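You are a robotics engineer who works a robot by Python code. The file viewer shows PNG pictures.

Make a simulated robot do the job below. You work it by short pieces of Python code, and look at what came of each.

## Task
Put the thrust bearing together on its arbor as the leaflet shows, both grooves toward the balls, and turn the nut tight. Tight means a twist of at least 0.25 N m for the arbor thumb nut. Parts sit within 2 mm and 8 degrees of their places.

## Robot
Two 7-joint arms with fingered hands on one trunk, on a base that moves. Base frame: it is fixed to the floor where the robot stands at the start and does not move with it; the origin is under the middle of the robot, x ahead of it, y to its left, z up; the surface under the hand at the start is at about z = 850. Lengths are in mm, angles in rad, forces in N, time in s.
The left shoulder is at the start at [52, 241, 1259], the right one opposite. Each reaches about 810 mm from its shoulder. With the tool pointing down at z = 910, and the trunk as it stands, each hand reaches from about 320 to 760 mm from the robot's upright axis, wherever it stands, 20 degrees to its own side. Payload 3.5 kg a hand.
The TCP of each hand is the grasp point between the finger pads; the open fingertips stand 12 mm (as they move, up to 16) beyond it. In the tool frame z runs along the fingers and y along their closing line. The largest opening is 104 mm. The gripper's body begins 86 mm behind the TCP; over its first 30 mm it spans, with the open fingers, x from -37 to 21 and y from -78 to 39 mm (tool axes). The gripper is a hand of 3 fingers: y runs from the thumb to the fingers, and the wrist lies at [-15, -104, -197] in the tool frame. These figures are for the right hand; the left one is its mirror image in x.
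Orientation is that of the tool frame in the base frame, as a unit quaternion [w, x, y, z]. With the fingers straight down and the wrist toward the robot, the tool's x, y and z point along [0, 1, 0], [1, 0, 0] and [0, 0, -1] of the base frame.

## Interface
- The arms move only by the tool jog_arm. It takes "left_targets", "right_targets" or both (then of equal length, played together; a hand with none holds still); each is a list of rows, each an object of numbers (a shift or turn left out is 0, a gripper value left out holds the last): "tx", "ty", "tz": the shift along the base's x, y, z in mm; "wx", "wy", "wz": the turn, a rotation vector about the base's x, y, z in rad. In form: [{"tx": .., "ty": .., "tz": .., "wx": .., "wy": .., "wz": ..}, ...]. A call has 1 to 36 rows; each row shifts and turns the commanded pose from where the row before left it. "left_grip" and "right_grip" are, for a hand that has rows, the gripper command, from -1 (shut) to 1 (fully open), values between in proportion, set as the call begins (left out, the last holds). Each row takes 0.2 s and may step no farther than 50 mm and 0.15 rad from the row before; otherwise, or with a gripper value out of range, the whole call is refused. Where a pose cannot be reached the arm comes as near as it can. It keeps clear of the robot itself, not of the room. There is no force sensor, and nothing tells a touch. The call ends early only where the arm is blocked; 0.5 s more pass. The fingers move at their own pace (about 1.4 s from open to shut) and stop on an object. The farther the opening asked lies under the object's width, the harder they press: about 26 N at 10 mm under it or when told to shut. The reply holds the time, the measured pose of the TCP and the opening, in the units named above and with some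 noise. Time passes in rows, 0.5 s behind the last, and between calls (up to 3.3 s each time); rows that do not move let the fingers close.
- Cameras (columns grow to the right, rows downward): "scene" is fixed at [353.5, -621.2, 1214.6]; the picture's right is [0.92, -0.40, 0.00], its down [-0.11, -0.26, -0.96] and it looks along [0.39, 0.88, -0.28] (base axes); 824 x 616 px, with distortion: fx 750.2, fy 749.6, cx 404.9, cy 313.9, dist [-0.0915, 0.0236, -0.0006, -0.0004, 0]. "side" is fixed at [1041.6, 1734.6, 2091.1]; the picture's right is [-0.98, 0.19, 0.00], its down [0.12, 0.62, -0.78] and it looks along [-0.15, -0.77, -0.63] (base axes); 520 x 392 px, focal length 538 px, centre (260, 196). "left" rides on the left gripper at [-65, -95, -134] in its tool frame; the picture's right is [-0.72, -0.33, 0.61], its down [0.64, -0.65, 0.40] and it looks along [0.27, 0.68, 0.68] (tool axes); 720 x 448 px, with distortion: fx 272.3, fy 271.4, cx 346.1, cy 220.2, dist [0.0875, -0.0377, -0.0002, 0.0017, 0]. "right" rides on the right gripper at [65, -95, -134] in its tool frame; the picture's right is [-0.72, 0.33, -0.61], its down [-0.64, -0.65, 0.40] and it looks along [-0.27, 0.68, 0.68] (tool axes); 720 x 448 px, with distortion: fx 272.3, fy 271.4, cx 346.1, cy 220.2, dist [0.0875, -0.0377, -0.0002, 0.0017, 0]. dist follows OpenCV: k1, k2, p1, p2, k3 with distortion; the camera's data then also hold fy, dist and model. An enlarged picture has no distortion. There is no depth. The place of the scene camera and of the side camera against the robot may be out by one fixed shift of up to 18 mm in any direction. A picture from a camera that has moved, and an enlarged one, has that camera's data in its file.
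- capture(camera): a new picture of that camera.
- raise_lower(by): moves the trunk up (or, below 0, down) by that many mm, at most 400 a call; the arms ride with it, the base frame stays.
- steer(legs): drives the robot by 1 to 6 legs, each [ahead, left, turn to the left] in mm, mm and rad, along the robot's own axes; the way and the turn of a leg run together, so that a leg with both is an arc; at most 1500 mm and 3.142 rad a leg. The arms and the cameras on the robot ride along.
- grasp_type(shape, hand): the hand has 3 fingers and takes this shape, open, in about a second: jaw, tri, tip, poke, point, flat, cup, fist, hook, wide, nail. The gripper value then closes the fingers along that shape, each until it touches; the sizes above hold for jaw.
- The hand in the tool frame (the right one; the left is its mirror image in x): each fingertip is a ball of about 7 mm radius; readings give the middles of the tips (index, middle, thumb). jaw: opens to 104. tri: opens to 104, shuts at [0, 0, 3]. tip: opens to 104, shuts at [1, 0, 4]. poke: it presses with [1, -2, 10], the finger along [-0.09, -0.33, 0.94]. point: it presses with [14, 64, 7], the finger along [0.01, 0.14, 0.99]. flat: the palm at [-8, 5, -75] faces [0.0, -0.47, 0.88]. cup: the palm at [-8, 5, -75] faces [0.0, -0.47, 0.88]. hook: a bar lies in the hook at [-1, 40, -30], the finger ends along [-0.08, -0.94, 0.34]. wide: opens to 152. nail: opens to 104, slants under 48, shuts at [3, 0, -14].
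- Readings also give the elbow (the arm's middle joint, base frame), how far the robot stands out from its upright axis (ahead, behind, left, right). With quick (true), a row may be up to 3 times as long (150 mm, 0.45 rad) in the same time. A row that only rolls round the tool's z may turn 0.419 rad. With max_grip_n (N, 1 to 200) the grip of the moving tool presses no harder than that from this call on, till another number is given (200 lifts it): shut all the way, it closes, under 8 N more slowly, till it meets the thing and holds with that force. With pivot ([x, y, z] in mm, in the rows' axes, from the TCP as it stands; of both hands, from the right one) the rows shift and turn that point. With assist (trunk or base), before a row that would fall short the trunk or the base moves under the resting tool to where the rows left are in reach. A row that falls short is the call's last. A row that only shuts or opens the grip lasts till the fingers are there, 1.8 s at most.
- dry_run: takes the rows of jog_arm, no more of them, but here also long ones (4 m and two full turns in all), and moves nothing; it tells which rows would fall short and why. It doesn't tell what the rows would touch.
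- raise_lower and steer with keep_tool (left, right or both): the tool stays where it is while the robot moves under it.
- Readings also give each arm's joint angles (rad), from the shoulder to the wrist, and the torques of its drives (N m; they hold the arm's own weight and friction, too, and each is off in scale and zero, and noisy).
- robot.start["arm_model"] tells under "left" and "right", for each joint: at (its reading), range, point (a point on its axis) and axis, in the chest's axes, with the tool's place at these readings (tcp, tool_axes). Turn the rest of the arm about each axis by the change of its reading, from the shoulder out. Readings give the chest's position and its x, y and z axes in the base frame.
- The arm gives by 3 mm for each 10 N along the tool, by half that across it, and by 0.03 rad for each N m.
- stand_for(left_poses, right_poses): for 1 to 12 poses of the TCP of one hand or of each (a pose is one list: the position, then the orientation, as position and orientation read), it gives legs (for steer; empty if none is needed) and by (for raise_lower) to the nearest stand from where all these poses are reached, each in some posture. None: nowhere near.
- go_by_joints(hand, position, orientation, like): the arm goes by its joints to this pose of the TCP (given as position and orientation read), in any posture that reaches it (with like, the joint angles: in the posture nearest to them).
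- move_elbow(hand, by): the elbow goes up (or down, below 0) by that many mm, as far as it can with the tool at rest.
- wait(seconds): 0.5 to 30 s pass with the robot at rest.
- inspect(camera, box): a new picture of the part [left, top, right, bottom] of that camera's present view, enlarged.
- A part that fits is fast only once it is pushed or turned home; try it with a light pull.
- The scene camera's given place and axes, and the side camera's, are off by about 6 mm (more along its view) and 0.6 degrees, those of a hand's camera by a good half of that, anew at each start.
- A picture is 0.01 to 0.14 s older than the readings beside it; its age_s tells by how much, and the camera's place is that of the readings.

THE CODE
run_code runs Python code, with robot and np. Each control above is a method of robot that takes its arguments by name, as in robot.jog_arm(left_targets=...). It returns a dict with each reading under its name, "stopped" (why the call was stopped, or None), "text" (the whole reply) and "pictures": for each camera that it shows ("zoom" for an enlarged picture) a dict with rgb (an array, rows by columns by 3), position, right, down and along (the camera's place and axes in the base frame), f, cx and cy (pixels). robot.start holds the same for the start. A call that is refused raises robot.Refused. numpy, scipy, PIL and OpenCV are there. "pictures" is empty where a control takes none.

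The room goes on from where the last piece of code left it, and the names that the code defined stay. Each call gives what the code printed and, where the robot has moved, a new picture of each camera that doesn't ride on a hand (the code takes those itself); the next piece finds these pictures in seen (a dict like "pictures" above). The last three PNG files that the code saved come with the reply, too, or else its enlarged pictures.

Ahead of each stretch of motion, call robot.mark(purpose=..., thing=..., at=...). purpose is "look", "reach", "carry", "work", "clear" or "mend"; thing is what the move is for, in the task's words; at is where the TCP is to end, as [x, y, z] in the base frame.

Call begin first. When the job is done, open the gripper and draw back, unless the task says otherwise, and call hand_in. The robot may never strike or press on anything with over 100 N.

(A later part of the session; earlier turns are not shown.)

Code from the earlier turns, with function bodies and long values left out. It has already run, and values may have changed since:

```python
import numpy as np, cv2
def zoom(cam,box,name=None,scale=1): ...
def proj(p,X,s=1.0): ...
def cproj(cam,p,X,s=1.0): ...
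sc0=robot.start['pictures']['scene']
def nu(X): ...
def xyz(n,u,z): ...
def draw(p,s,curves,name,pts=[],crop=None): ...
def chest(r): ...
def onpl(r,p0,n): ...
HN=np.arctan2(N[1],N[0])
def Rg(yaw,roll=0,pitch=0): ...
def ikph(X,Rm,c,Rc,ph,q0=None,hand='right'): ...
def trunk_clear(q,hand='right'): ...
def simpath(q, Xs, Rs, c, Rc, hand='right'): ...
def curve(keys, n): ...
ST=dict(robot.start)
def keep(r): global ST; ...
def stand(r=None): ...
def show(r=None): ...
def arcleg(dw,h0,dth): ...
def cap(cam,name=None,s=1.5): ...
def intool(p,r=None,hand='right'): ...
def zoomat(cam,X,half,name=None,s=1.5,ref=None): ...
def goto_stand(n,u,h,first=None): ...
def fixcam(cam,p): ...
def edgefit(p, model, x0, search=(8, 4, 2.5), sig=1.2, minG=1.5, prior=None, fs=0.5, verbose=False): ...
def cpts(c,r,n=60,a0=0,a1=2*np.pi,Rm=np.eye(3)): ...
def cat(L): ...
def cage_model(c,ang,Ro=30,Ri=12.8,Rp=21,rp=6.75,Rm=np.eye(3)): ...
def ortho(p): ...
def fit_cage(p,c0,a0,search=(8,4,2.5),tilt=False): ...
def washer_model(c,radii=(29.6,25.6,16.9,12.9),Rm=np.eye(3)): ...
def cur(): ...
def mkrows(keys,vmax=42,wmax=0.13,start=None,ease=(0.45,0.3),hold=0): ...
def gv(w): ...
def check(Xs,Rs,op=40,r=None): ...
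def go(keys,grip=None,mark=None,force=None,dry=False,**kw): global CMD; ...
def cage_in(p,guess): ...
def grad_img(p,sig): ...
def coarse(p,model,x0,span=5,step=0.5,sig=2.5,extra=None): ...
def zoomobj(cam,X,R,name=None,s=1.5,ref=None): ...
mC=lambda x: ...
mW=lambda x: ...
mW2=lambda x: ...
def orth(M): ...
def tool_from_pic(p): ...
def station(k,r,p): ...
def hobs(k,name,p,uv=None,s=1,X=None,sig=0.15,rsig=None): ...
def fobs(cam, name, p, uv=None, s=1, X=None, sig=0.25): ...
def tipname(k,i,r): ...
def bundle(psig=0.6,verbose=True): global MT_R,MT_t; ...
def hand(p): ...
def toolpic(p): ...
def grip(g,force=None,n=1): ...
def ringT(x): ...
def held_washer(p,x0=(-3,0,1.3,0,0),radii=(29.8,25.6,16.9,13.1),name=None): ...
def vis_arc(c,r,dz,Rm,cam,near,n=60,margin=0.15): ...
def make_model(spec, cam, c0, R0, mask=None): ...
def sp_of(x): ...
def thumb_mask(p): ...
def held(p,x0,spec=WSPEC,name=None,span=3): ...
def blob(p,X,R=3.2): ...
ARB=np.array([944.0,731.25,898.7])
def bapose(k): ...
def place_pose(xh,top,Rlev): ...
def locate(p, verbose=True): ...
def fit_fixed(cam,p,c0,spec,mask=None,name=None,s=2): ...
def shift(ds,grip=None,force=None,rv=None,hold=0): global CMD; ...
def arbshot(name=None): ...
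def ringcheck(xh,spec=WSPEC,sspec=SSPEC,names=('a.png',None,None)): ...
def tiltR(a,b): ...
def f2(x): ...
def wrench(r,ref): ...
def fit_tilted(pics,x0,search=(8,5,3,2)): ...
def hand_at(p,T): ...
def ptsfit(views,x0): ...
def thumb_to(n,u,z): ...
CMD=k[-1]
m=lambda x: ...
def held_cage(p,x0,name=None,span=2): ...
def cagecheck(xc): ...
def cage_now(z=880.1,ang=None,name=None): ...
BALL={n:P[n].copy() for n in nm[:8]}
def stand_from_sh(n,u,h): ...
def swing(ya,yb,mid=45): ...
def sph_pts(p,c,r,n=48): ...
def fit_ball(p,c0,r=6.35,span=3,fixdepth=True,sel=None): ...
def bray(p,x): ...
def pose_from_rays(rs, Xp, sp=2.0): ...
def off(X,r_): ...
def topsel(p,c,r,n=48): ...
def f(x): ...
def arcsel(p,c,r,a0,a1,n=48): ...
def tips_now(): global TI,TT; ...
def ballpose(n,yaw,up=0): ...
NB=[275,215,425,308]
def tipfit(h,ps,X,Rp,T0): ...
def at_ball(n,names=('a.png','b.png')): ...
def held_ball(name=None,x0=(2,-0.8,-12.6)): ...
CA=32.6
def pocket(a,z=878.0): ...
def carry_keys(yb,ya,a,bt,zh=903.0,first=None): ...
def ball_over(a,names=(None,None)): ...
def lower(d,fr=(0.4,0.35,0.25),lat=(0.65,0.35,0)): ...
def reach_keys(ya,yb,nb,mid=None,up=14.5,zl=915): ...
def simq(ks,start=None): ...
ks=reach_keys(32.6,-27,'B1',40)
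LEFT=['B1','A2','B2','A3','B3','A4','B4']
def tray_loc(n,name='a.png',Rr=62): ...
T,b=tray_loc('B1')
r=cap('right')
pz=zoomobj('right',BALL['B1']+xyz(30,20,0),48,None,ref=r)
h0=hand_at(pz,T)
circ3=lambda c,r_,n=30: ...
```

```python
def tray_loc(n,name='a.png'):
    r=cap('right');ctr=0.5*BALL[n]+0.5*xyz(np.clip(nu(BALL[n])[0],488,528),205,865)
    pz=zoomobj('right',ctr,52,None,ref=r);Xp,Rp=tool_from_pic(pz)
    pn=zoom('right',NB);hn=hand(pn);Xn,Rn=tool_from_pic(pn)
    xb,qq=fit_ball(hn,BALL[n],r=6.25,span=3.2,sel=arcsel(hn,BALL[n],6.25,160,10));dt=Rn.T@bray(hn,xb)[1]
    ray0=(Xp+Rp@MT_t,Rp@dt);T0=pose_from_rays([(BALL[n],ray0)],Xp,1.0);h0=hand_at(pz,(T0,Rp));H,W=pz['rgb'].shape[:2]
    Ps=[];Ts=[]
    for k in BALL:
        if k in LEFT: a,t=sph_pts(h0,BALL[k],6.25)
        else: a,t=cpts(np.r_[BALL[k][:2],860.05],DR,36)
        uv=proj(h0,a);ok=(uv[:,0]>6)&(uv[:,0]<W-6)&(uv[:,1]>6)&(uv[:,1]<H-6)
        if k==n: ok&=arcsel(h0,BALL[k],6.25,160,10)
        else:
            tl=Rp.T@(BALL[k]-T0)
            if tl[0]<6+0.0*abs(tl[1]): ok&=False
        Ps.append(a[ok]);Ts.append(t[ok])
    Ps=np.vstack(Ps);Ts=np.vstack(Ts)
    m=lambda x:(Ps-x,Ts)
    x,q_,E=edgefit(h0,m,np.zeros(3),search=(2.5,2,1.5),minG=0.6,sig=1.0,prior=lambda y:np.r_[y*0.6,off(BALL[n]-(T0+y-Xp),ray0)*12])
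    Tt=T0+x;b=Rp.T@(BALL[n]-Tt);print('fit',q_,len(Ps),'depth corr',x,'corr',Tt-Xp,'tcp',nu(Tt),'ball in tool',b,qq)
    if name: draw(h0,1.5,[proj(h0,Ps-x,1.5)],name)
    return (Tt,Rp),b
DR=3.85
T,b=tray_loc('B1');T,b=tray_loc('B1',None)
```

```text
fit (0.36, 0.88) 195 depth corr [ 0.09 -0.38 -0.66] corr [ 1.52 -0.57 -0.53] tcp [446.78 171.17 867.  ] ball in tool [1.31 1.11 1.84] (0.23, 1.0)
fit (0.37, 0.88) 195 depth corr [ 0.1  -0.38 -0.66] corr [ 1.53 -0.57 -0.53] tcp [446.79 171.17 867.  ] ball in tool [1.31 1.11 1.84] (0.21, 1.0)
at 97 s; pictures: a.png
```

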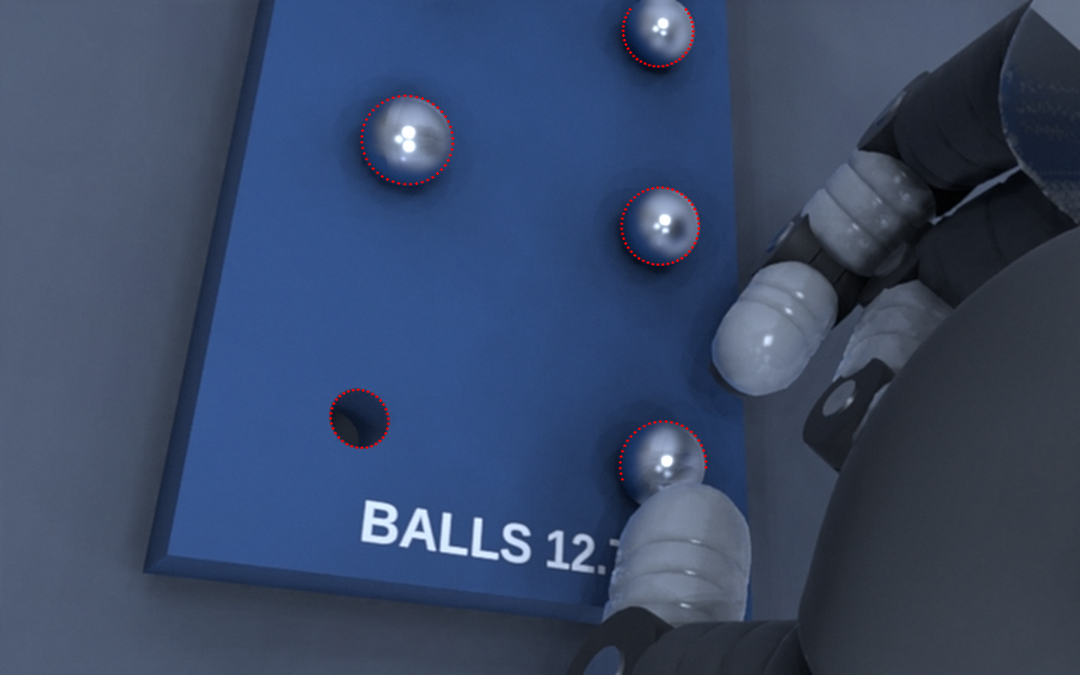

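```python
BT=np.array([2.6,-0.5,-12.9])
b=np.array([1.28,1.15,2.0]);d=T[1]@(b-BT)+[0,0,0.3];print(d)
ref=ST
r=lower(d,fr=(0.35,0.35,0.2,0.1),lat=(0.6,0.4,0,0));print(wrench(r,ref))
T,b=tray_loc('B1')
uv=cproj('scene',sc0,BALL['B1'])[0];zoom('scene',[int(v) for v in (uv[0]-69,uv[1]-55,uv[0]+69,uv[1]+48)],'b.png');
```

```text
[ -0.32  -2.01 -14.61]
t 97.9 tcp [447.62 168.45 853.7 ] ypr [-26.97   0.57  -0.22] w 19.9 elbow [ 203.  319. 1259.] q [ 1.52  2.32 -2.51  1.25 -0.02  0.05  2.13]
   stand [-65.59 730.54  50.07] chest z 1258.4 tilt 0.089 leaf 133 27 wall 377 tips [[1.7, 16.3, -12.7], [-9.5, -3.6, -47.4], [1.9, -17.8, -14.4]]
(array([-1.33,  3.04,  5.23]), array([ 0.68, -1.11, -0.33, -0.14,  0.07,  0.01,  0.01]))
fit (0.35, 0.9) 193 depth corr [0.05 0.23 0.07] corr [0.07 0.1  0.18] tcp [449.69 167.8  853.59] ball in tool [  2.94  -3.08 -11.55] (0.22, 1.0)
at 98 s; pictures: scene, side, a.png, b.png
```

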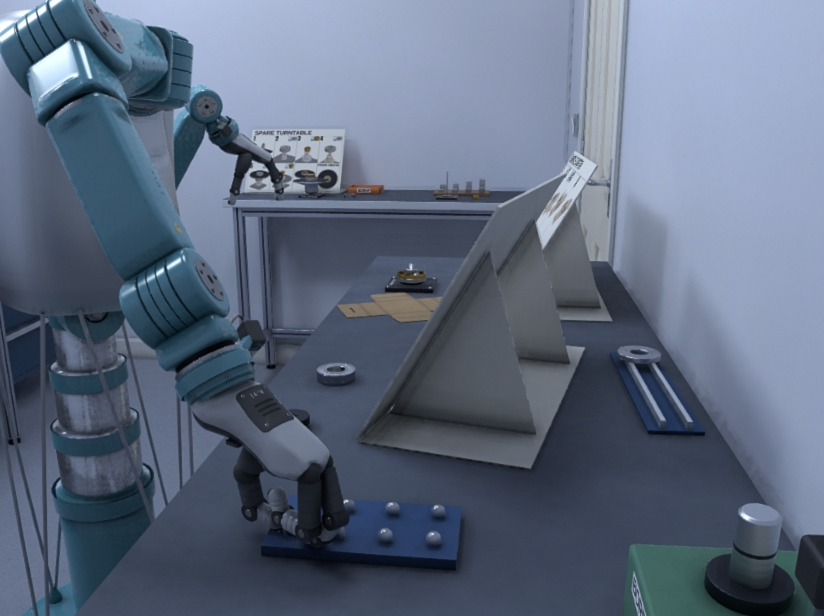

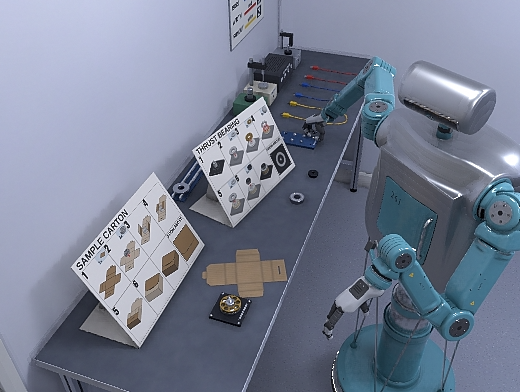

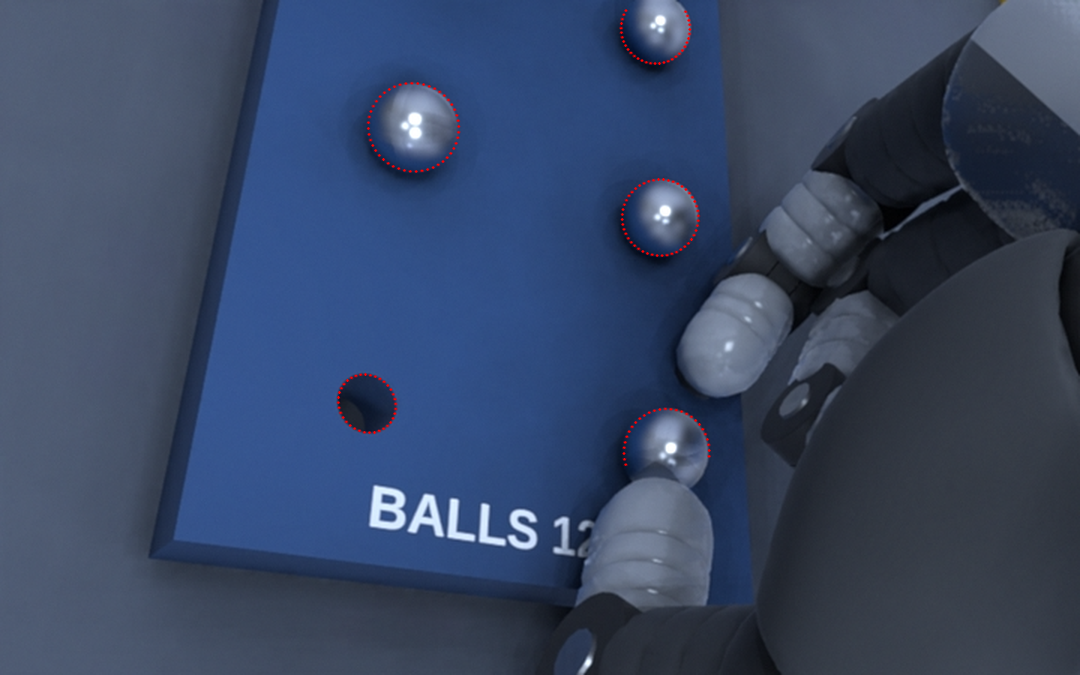

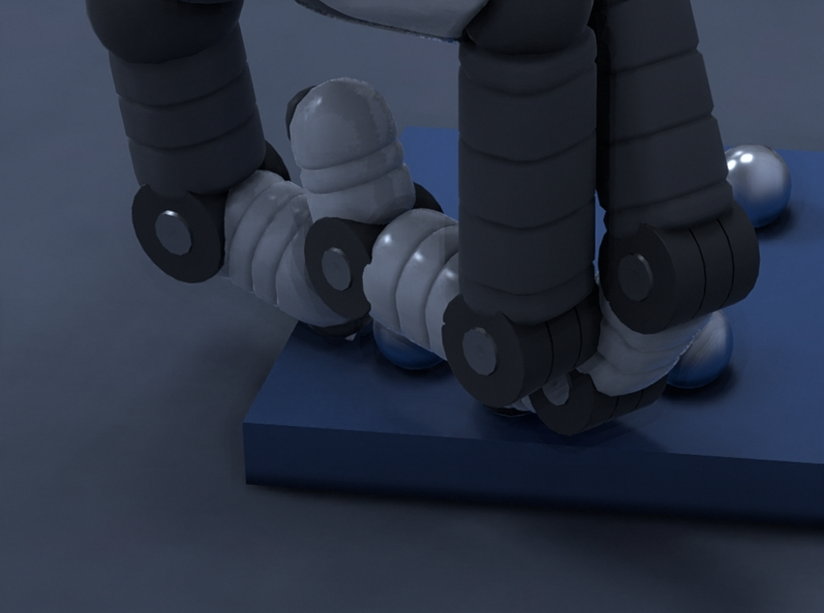

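```python
d=T[1]@(b-BT)+[0,0,0.2];print(d)
ref=ST
r=shift([np.r_[d[:2],0.3*d[2]],[0,0,0.7*d[2]]]);print(wrench(r,ref)[1])
T,b=tray_loc('B1',None)
ok=abs(b[0]-BT[0])<0.9 and abs(b[1]-BT[1])<1.8 and b[2]<-12.0
if ok:
    grip(-1,5);print(held_ball('a.png',x0=BT))
```

```text
[-1.1   2.37 -1.13]
t 98.9 tcp [447.06 169.4  853.5 ] ypr [-26.97   0.41  -0.23] w 20.9 elbow [ 205.  319. 1260.] q [ 1.53  2.33 -2.51  1.26 -0.02  0.05  2.13]
   stand [-65.59 730.54  50.07] chest z 1258.4 tilt 0.089 leaf 133 27 wall 378 tips [[1.7, 17.1, -13.8], [-9.5, -3.6, -47.4], [3.5, -17.9, -15.0]]
[ 0.13  0.15 -0.73  1.09  0.06  0.59  0.03]
fit (0.36, 0.91) 192 depth corr [ 0.07 -0.77 -0.87] corr [-0.73 -1.6  -0.11] tcp [448.88 168.33 852.66] ball in tool [  2.82  -2.09 -12.5 ] (0.16, 1.0)
t 100.4 tcp [447.8 170.3 852.7] ypr [-26.97   0.25  -0.07] w 8.9 elbow [ 204.  318. 1258.] q [ 1.53  2.32 -2.51  1.26 -0.02  0.05  2.13]
   stand [-65.59 730.54  50.07] chest z 1258.4 tilt 0.089 leaf 132 27 wall 377 tips [[2.5, 9.7, -14.4], [-8.6, -4.1, -52.3], [2.9, -12.1, -15.9]]
(array([  2.29,  -1.74, -13.14]), (0.32, 0.75))
at 100 s; pictures: scene, side, a.png
```

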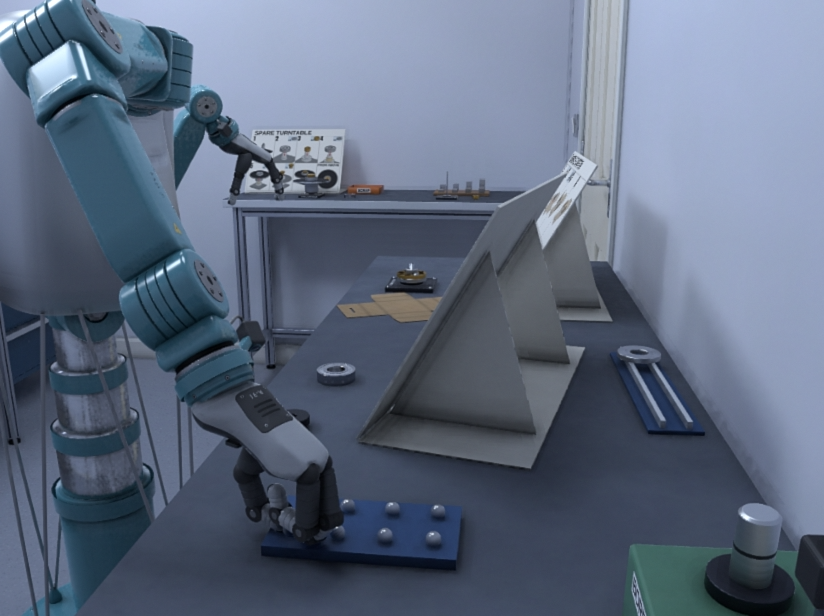

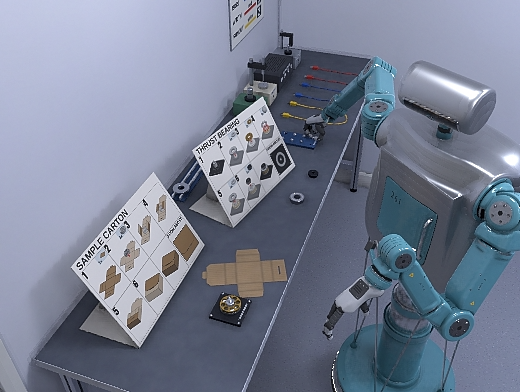

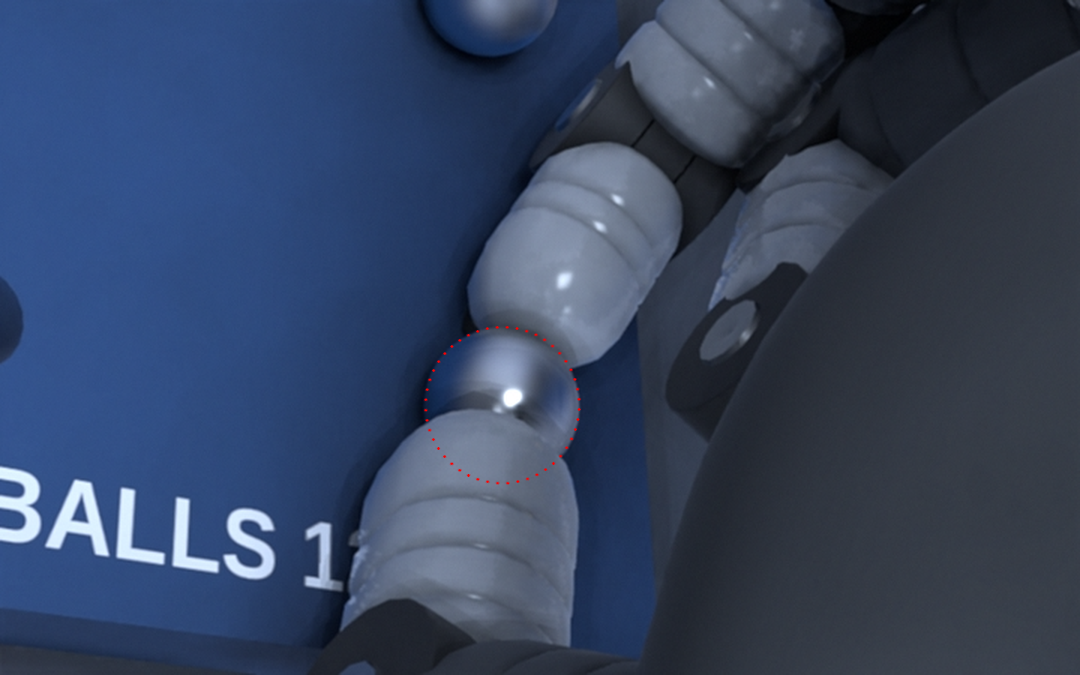

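```python
def carry_keys(yb,ya,a,bt,X0,zh=897.5,mid=40):
    Rt=Rg(ya);Xh=pocket(a,zh)-Rt@bt;h=nu(Xh);b=nu(X0)
    pts=[(0.45*412+0.55*b[0],b[1]+55,905),(412,420,925),(460,640,925),(462,850,930),(h[0]+3,h[1]-45,926),(h[0],h[1]-2,h[2]+20)]
    ys=[0.1*mid+0.9*yb,0.55*mid+0.45*yb,mid,0.4*ya+0.6*mid,0.93*ya+0.07*mid,ya]
    return [(xyz(*p),Rg(y)) for p,y in zip(pts,ys)]+[(Xh,Rt)]
BH=np.array([1.6,-0.8,-11.8])
X0=CMD[0]+[0,0,14]
for ya,a,mid in ((-12.4,-102.4,25),(-12.4,77.6,25),(-5,77.6,25),(32.6,122.6,35),(122.6,32.6,45),(122.6,-147.4,45),(115,32.6,45)):
    ks=[(X0,CMD[1])]+carry_keys(-27,ya,a,BH,X0,mid=mid);print(ya,a);simq(ks,CMD);print('  ',robot.dry_run(right_targets=mkrows(ks,start=CMD)[0])['text'].split('\n')[0])
print(robot.start['arm_model']['right']['range'])
```

```text
-12.4 -102.4
24 err 0.0 leaf 32 qmin [ 0.98  0.14 -2.51  0.99 -0.17 -1.8   1.68] qmax [ 1.54  2.55 -1.44  2.43  0.65  0.05  2.13] travel 11.1 end [ 1.26  0.14 -1.46  0.99  0.62 -1.65  1.98]
   every row is in reach
-12.4 77.6
25 err 0.0 leaf 32 qmin [ 0.98 -0.12 -2.51  0.45 -0.17 -1.75  1.68] qmax [ 1.54  2.55 -1.44  2.43  0.65  0.05  2.13] travel 12.0 end [ 1.31 -0.12 -1.46  0.45  0.63 -1.44  1.81]
   every row is in reach
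-5 77.6
25 err 0.0 leaf 32 qmin [ 0.98 -0.01 -2.51  0.68 -0.17 -1.69  1.68] qmax [ 1.54  2.55 -1.45  2.43  0.63  0.05  2.13] travel 11.4 end [ 1.29 -0.01 -1.47  0.68  0.61 -1.45  1.78]
   every row is in reach
32.6 122.6
25 err 0.0 leaf 32 qmin [ 0.85  0.3  -2.51  1.19 -0.22 -1.4   1.33] qmax [ 1.54  2.56 -1.36  2.38  0.56  0.05  2.13] travel 10.6 end [ 1.2   0.3  -1.4   1.19  0.52 -1.24  1.34]
   every row is in reach
122.6 32.6
25 err 6.3 leaf 32 qmin [ 0.27  0.08 -2.51  0.2  -0.35 -1.2  -1.42] qmax [ 1.54  2.57 -0.75  2.33  1.48  0.06  2.13] travel 17.5 end [ 1.29  0.08 -0.78  0.2   1.42 -1.15 -1.42]
   right hand would fall short: row 24, 25 (row 24: the arm is stretched; short by 5.0 mm and 0.0 rad; the last pose is in reach with the trunk moved by -150.0 mm; with assist the robot looks for a place from which the rows are in reach)
122.6 -147.4
25 err 0.0 leaf 32 qmin [ 0.27  0.33 -2.51  0.84 -0.35 -1.17 -1.04] qmax [ 1.54  2.57 -0.75  2.33  1.45  0.06  2.13] travel 15.8 end [ 1.11  0.33 -0.93  0.84  1.45 -1.14 -1.04]
   every row is in reach
115 32.6
25 err 0.0 leaf 32 qmin [ 0.33  0.18 -2.51  0.43 -0.35 -1.12 -1.17] qmax [ 1.54  2.57 -0.81  2.33  1.48  0.06  2.13] travel 16.3 end [ 1.23  0.18 -0.91  0.43  1.48 -1.08 -1.17]
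   every row is in reach
[[-1.15192, 2.96706], [-0.40143, 2.56563], [-2.56563, 2.56563], [0.03491, 2.51327], [-2.86234, 2.86234], [-2.00713, 2.00713], [-3.00197, 3.00197]]
at 100 s; pictures: scene, side
```

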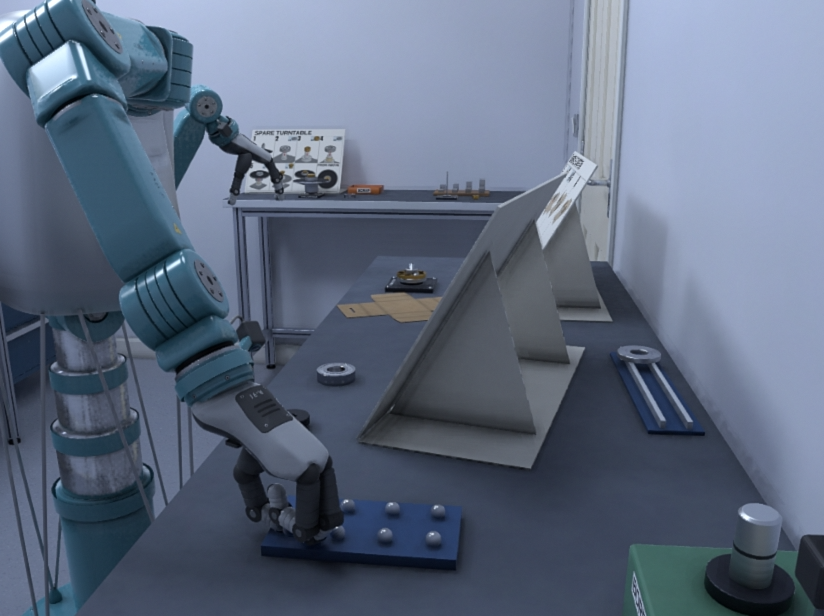

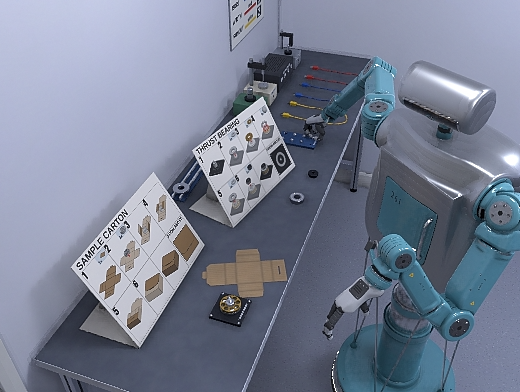

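```python
def lift_carry(k,nb,yb,ya,a,mid,zh=897.5):
    robot.mark(purpose='carry',thing=f'ball {k} into the cage',at=[float(v) for v in pocket(a,887)-Rg(ya)@BH])
    r=shift([[0,0,6],[0,0,8]])
    xb,qq=held_ball(None,x0=(2.2,-0.9,-12.4));print('held',xb,qq)
    if not(qq[1]>0.6 and r['right_grip_width']>5.5 and np.linalg.norm(xb-[2.2,-0.9,-12.4])<2.2):
        zoom('right',NB,'a.png',1.3);print('NOT HELD?');return False
    LEFT.remove(nb)
    go(carry_keys(yb,ya,a,BH,CMD[0],zh,mid),start=CMD);return True
def ball_over(a,names=('a.png','b.png')):
    xb,qq=held_ball(None,x0=BH)
    # slide along the ray to the line between the fingertips
    d=xb-MT_t;d/=np.linalg.norm(d);f_=ST['right_fingertips'];yb_=-0.75
    xb2=xb+d*(yb_-xb[1])/d[1]
    pz=arbshot();T=locate(pz);B=T[0]+T[1]@xb2
    h=hand_at(pz,T)
    if names[0]: draw(h,1.5,[proj(h,circ3(pocket(CA+45*k,880.1),6.6),1.5) for k in range(8)]+[proj(h,sph_pts(h,B,6.25)[0],1.5)],names[0])
    sc=zoom('scene',[359,226,463,304]);ps=fixcam('scene',sc)
    if names[1]:
        c=proj(ps,np.r_[ARB[:2],885][None],2.5)[0].astype(int)
        draw(ps,2.5,[proj(ps,sph_pts(ps,B,6.3)[0],2.5),proj(ps,circ3(pocket(a,880.1),6.6),2.5)],names[1],crop=[c[0]-480,c[1]-350,c[0]+480,c[1]+250])
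    e=B-pocket(a,0);print('in tool',xb2,qq,'ball-pocket n,u,z',nu(e),'in tool axes',(T[1].T@np.r_[e[:2],0])[:2],'tcp z',T[0][2].round(1))
    return e,T,xb2
if lift_carry(2,'B1',-27,-7,77.6,25): e,T,xb=ball_over(77.6)
```

```text
t 101.3 tcp [446.86 170.32 865.1 ] ypr [-26.97   0.41  -0.07] w 8.5 elbow [ 202.  320. 1272.] q [ 1.47  2.33 -2.47  1.29 -0.01  0.05  2.14]
   stand [-65.59 730.54  50.07] chest z 1258.4 tilt 0.089 leaf 137 27 wall 378 tips [[3.0, 9.8, -14.0], [-8.7, -3.2, -55.6], [2.8, -12.7, -16.1]]
held [  2.12  -1.78 -12.39] (0.45, 0.5)
NOT HELD?
at 101 s; pictures: scene, side, a.png
```

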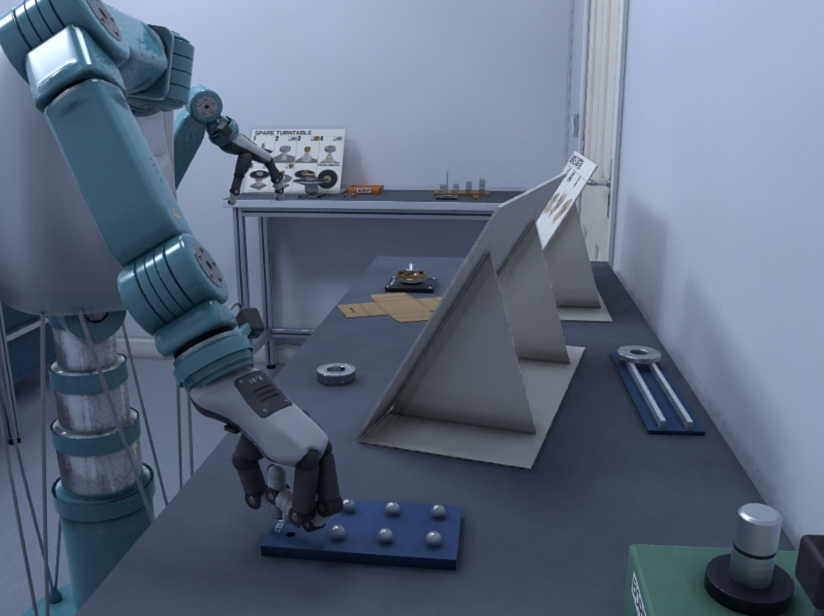

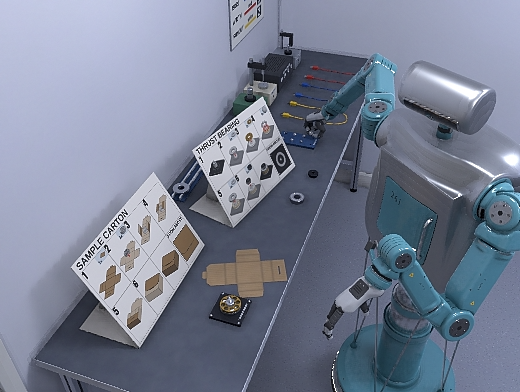

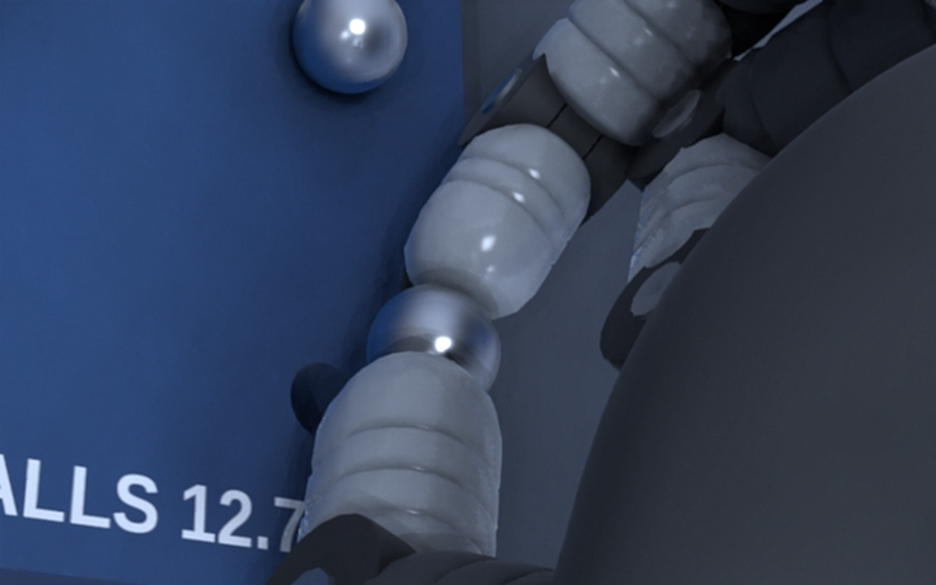

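```python
LEFT.remove('B1')
go(carry_keys(-27,-7,77.6,BH,CMD[0],897.5,25),start=CMD)
e,T,xb=ball_over(77.6)
```

```text
t 106.6 tcp [ 440.73 1131.19  887.  ] ypr [-6.93  0.25 -0.03] w 7.9 elbow [ 303.  857. 1150.] q [ 1.27 -0.04 -1.38  0.63  0.53 -1.47  1.76]
   stand [-65.59 730.54  50.07] chest z 1258.2 tilt 0.089 leaf 127 24 wall 379 tips [[4.9, 8.8, -14.7], [-8.8, -3.2, -57.3], [1.5, -13.9, -15.4]]
screws 3 corr [ 1.21 -1.07 -1.16] [ 0.01 -0.01 -0.02] res 0.64
in tool [  1.38  -0.75 -10.24] (0.41, 0.88) ball-pocket n,u,z [  0.67  -0.55 896.12] in tool axes [-0.47  0.73] tcp z 885.9
at 107 s; pictures: scene, side, a.png, b.png
```

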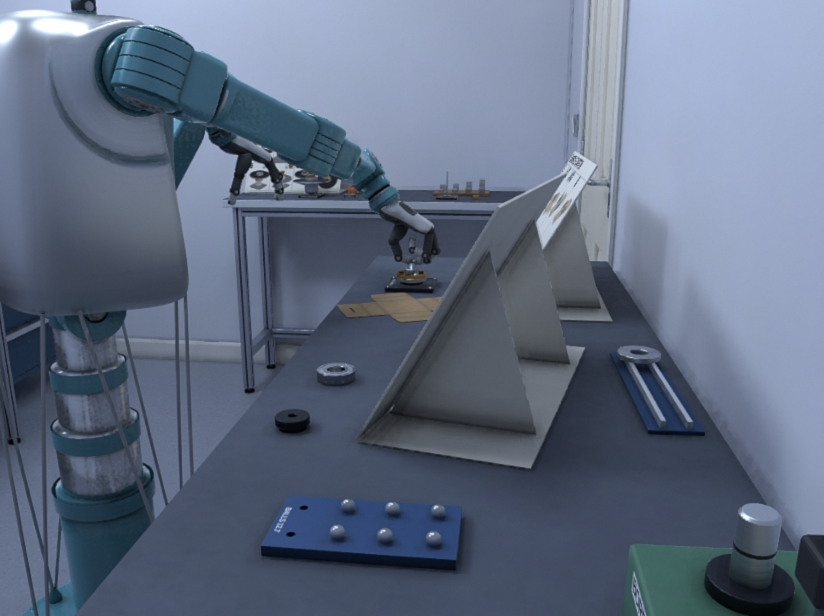

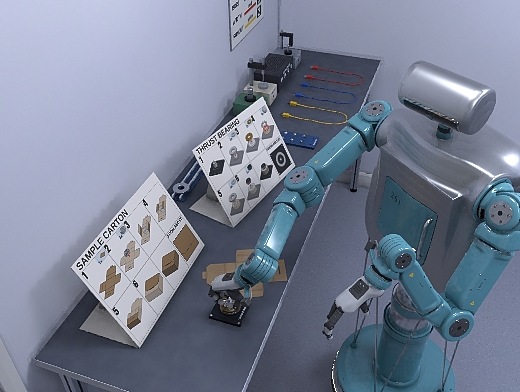

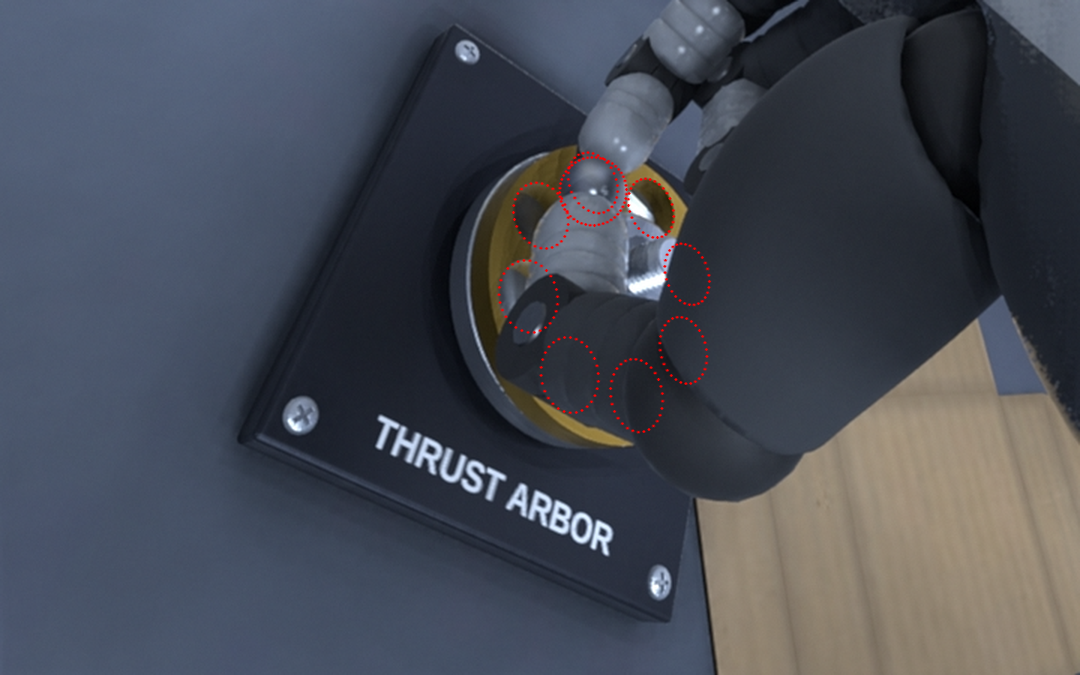

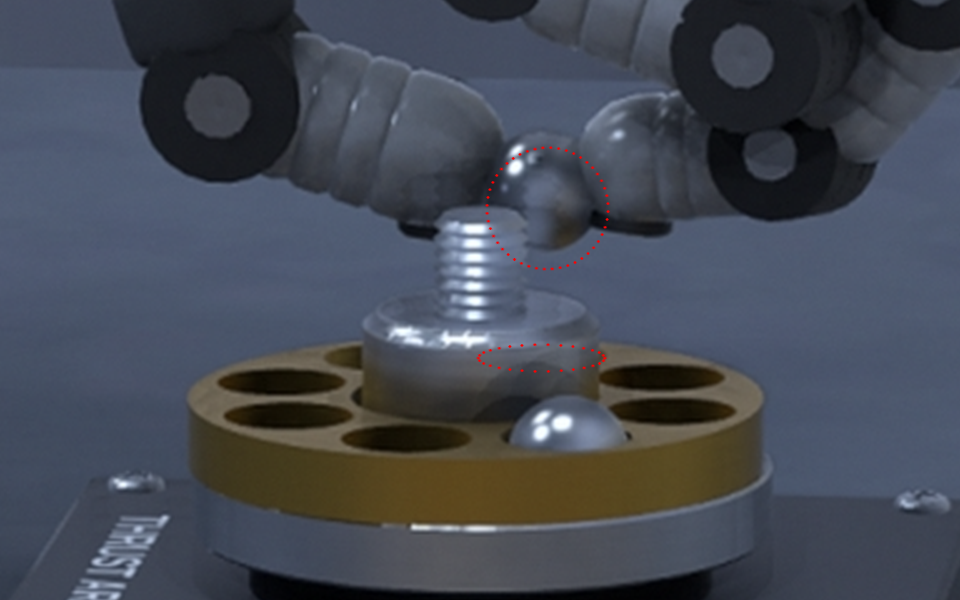

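```python
def ball_over(a,names=('a.png','b.png')):
    xb,qq=held_ball(None,x0=BH)
    d=xb-MT_t;d/=np.linalg.norm(d);f_=ST['right_fingertips'];ym=(f_[0][1]+f_[2][1])/2+0.7
    s=(d[1]*(ym-xb[1])/0.8**2+d[2]*(-11.8-xb[2])/0.6**2)/(d[1]**2/0.8**2+d[2]**2/0.6**2);xb2=xb+d*s
    pz=arbshot();T=locate(pz);B=T[0]+T[1]@xb2
    h=hand_at(pz,T)
    if names[0]: draw(h,1.5,[proj(h,circ3(pocket(CA+45*k,880.1),6.6),1.5) for k in range(8)]+[proj(h,sph_pts(h,B,6.25)[0],1.5)],names[0])
    sc=zoom('scene',[359,226,463,304]);ps=fixcam('scene',sc)
    if names[1]:
        c=proj(ps,np.r_[ARB[:2],885][None],2.5)[0].astype(int)
        draw(ps,2.5,[proj(ps,sph_pts(ps,B,6.3)[0],2.5),proj(ps,circ3(pocket(a,880.1),6.6),2.5)],names[1],crop=[c[0]-480,c[1]-350,c[0]+480,c[1]+250])
    e=B-pocket(a,0);print('in tool',xb2,qq,'ball-pocket n,u,z',nu(e),'in tool axes',(T[1].T@np.r_[e[:2],0])[:2],'tcp z',T[0][2].round(1))
    return e,T,xb2
def set_ball(k,a,e,T,ztcp,tol=1.9):
    ref=ST;r=lower([-e[0],-e[1],ztcp-T[0][2]]);print('dtau',wrench(r,ref)[1])
    e,T,xb=ball_over(a,(None,'a.png'))
    if np.hypot(*e[:2])<tol and T[0][2]<ztcp+1.8:
        robot.mark(purpose='clear',thing=f'ball {k}',at=[float(v) for v in T[0]]);grip(gv(20))
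        zoom('right',NB,'b.png',1.3);zoom('scene',[359,226,463,304],'c.png')
    else: print('not released')
    return e,T
e,T,xb=ball_over(77.6,(None,None))
e,T=set_ball(2,77.6,e,T,874.2)
```

```text
screws 3 corr [ 1.21 -1.07 -1.16] [ 0.01 -0.02 -0.02] res 0.65
in tool [  2.14  -1.9  -11.78] (0.44, 0.88) ball-pocket n,u,z [ -0.38   0.34 897.67] in tool axes [ 0.29 -0.42] tcp z 885.9
t 107.6 tcp [ 441.91 1129.21  876.1 ] ypr [-6.77  0.06  0.1 ] w 6.7 elbow [ 297.  859. 1144.] q [ 1.25 -0.05 -1.38  0.59  0.52 -1.44  1.76]
   stand [-65.59 730.54  50.07] chest z 1258.2 tilt 0.089 leaf 121 24 wall 378 tips [[4.5, 8.6, -13.8], [-8.8, -3.2, -57.3], [2.8, -12.6, -15.0]]
dtau [ 0.06  0.19  0.14 -0.31  0.02  0.07  0.01]
screws 3 corr [ 2.12 -2.39 -0.09] [ 0.01 -0.02 -0.01] res 0.7
in tool [  2.18  -1.89 -11.55] (0.47, 0.96) ball-pocket n,u,z [  1.47  -0.85 886.48] in tool axes [-0.67  1.56] tcp z 874.9
t 108.8 tcp [ 442.34 1128.89  876.2 ] ypr [-6.77  0.06  0.1 ] w 20.1 elbow [ 298.  855. 1144.] q [ 1.26 -0.05 -1.38  0.59  0.52 -1.44  1.76]
   stand [-65.59 730.54  50.07] chest z 1258.2 tilt 0.089 leaf 120 24 wall 377 tips [[2.7, 16.7, -13.8], [-9.0, -4.4, -49.5], [3.3, -18.3, -14.9]]
at 109 s; pictures: scene, side, a.png, b.png, c.png
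```

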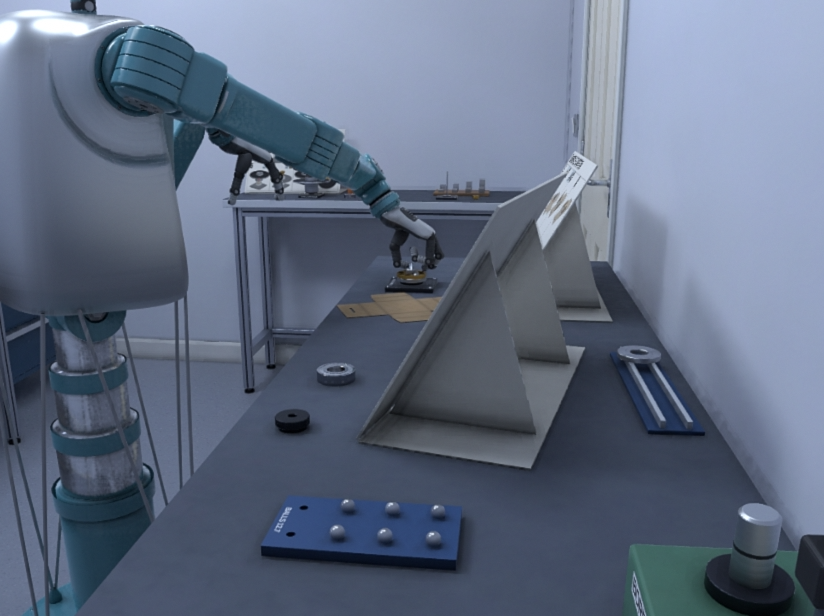

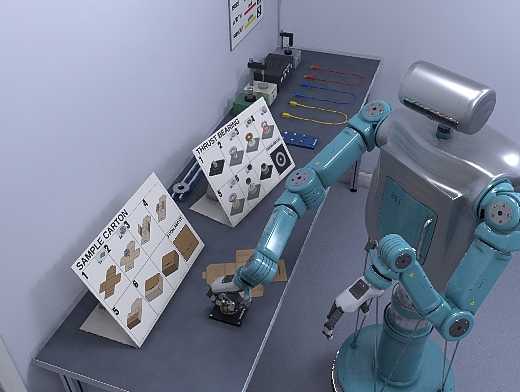

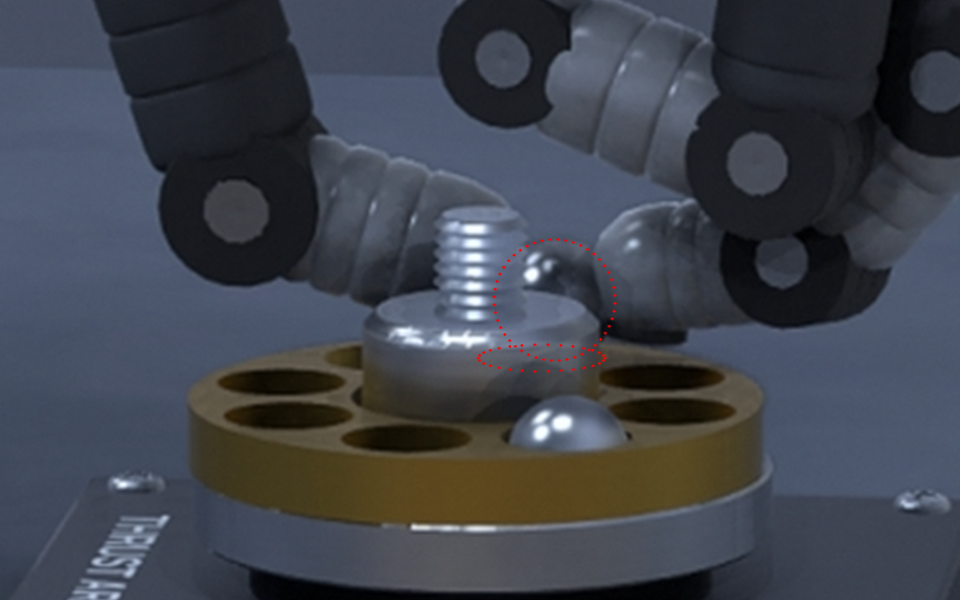

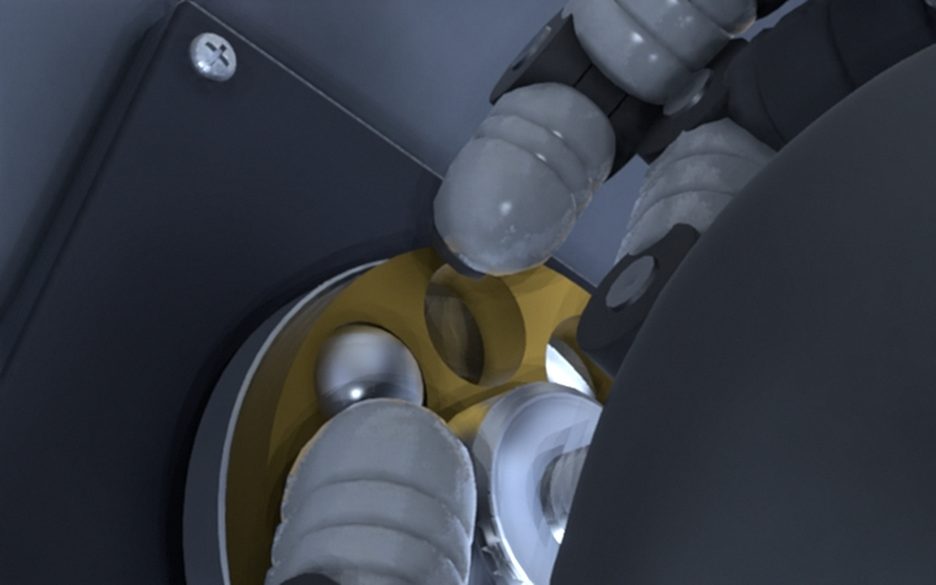

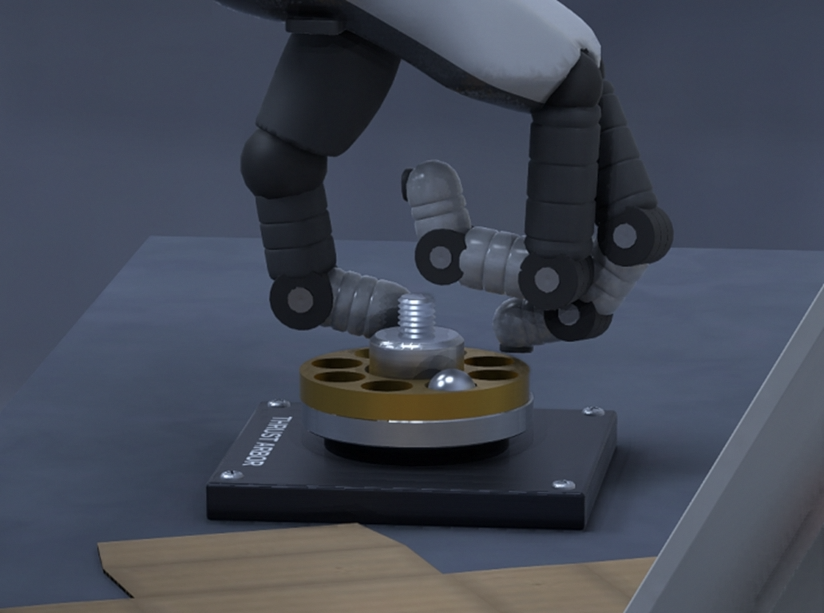

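```python
def reach_keys(ya,yb,nb,mid,up=14.0):
    X0,R0=CMD;h=nu(X0);Xb,Rb=ballpose(nb,yb,up);b=nu(Xb)
    pts=[(h[0],h[1],902),(h[0]+3,h[1]-40,926),(462,850,930),(460,640,925),(412,420,925),(0.3*412+0.7*b[0],min(b[1]+50,262),908),(b[0],b[1]+2,b[2]+14)]
    ys=[ya,0.93*ya+0.07*mid,0.4*ya+0.6*mid,mid,0.55*mid+0.45*yb,0.1*mid+0.9*yb,yb]
    return [(xyz(*p),Rg(y)) for p,y in zip(pts,ys)]+[(Xb,Rb)]
ks=reach_keys(-7,-29,'A2',25);simq(ks,CMD);go(ks,start=CMD,dry=True)
```

```text
24 err 0.0 leaf 22 qmin [ 0.91 -0.06 -2.41  0.57 -0.18 -1.74  1.71] qmax [ 1.35  2.5  -1.36  2.44  0.56 -0.11  2.22] travel 11.4 end [ 1.35  2.22 -2.41  1.42  0.1  -0.11  2.21]
model: ik err 0.0 leaf [(121, 24), (131, 24), (141, 24), (141, 24), (139, 24), (136, 24), (133, 24), (128, 24), (99, 24), (79, 24), (69, 24), (61, 24), (54, 24), (49, 24), (49, 24), (51, 24), (52, 24), (48, 24), (35, 24), (22, 24), (48, 24), (85, 23), (100, 27), (86, 27), (81, 27)] wall 340 end q [ 1.35  2.22 -2.41  1.42  0.1  -0.11  2.21] elbow [ 239.  329. 1287.]
24 every row is in reach
right fingertips at the last pose, as now bent (base frame): [[539.0, -81.0, 881.0], [519.0, -68.0, 917.0], [522.0, -50.0, 883.0]]
at 109 s; pictures: scene, side
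```

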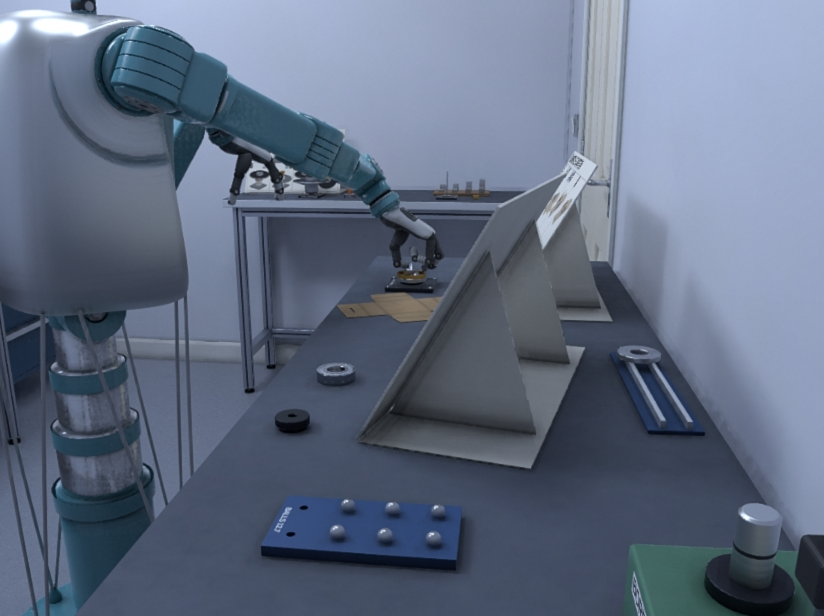

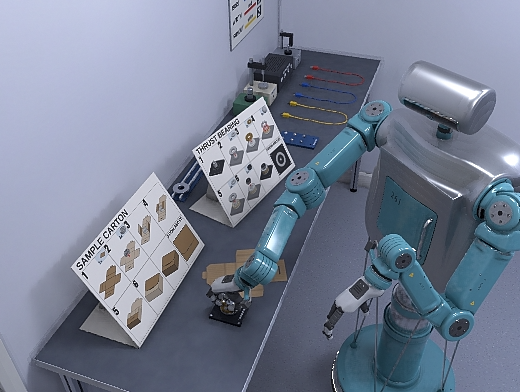

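```python
def reach_keys(ya,yb,nb,mid,up=14.0):
    X0,R0=CMD;h=nu(X0);Xb,Rb=ballpose(nb,yb,up);b=nu(Xb)
    pts=[(h[0],h[1],902),(h[0]+3,h[1]-40,926),(462,850,930),(455,640,925),(412,380,925),(0.3*412+0.7*b[0],min(b[1]+40,240),908),(b[0],b[1]+1,b[2]+14)]
    ys=[ya,0.93*ya+0.07*mid,0.4*ya+0.6*mid,mid,0.5*mid+0.5*yb,0.1*mid+0.9*yb,yb]
    return [(xyz(*p),Rg(y)) for p,y in zip(pts,ys)]+[(Xb,Rb)]
def carry_keys(yb,ya,a,bt,X0,zh=897.5,mid=40):
    Rt=Rg(ya);Xh=pocket(a,zh)-Rt@bt;h=nu(Xh);b=nu(X0)
    pts=[(0.3*412+0.7*b[0],min(b[1]+40,240),905),(412,380,925),(455,640,925),(462,850,930),(h[0]+3,h[1]-45,926),(h[0],h[1]-2,h[2]+20)]
    ys=[0.1*mid+0.9*yb,0.5*mid+0.5*yb,mid,0.4*ya+0.6*mid,0.93*ya+0.07*mid,ya]
    return [(xyz(*p),Rg(y)) for p,y in zip(pts,ys)]+[(Xh,Rt)]
def to_ball(k,ya,nb,yb=-29,mid=30):
    ks=reach_keys(ya,yb,nb,mid);rows,Xs,Rs=mkrows(ks,start=CMD);c,Rc=chest(ST);o=simpath(np.array(ST['right_joint angles']),Xs,Rs,c,Rc)
    lf=min(a[2] for a in o);tx=robot.dry_run(right_targets=rows)['text'].split('\n')[0];print('leaf',round(lf),'j4 end',o[-1][0][3].round(2),tx)
    if lf<18 or 'every row' not in tx: print('NOT GOING');return None,None
    go(ks,start=CMD,mark=('reach',f'ball {k}',ballpose(nb,yb)[0]))
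    y,q_=cage_now(name='c.png');print('cage',y[:2],np.degrees(y[2]-HN),q_)
    return tray_loc(nb)
T,b=to_ball(3,-7,'A2',mid=25)
```

```text
leaf 31 j4 end 1.42 every row is in reach
t 114.0 tcp [490.19 213.46 869.6 ] ypr [-28.86   0.32   0.17] w 20.2 elbow [ 243.  332. 1291.] q [ 1.34  2.2  -2.41  1.41  0.12 -0.1   2.2 ]
   stand [-65.67 730.49  50.07] chest z 1261.7 tilt 0.087 leaf 81 27 wall 338 tips [[2.7, 16.7, -13.8], [-9.0, -4.1, -46.4], [3.3, -18.3, -14.9]]
cage [943.17 731.13] 32.666399670609295 (0.3, 0.89)
fit (0.46, 0.83) 76 depth corr [0.54 0.04 0.17] corr [ 2.68 -1.39  1.12] tcp [492.34 214.2  869.77] ball in tool [-0.49 -4.44  4.54] (0.52, 0.75)
at 114 s; pictures: scene, side, c.png, a.png
```

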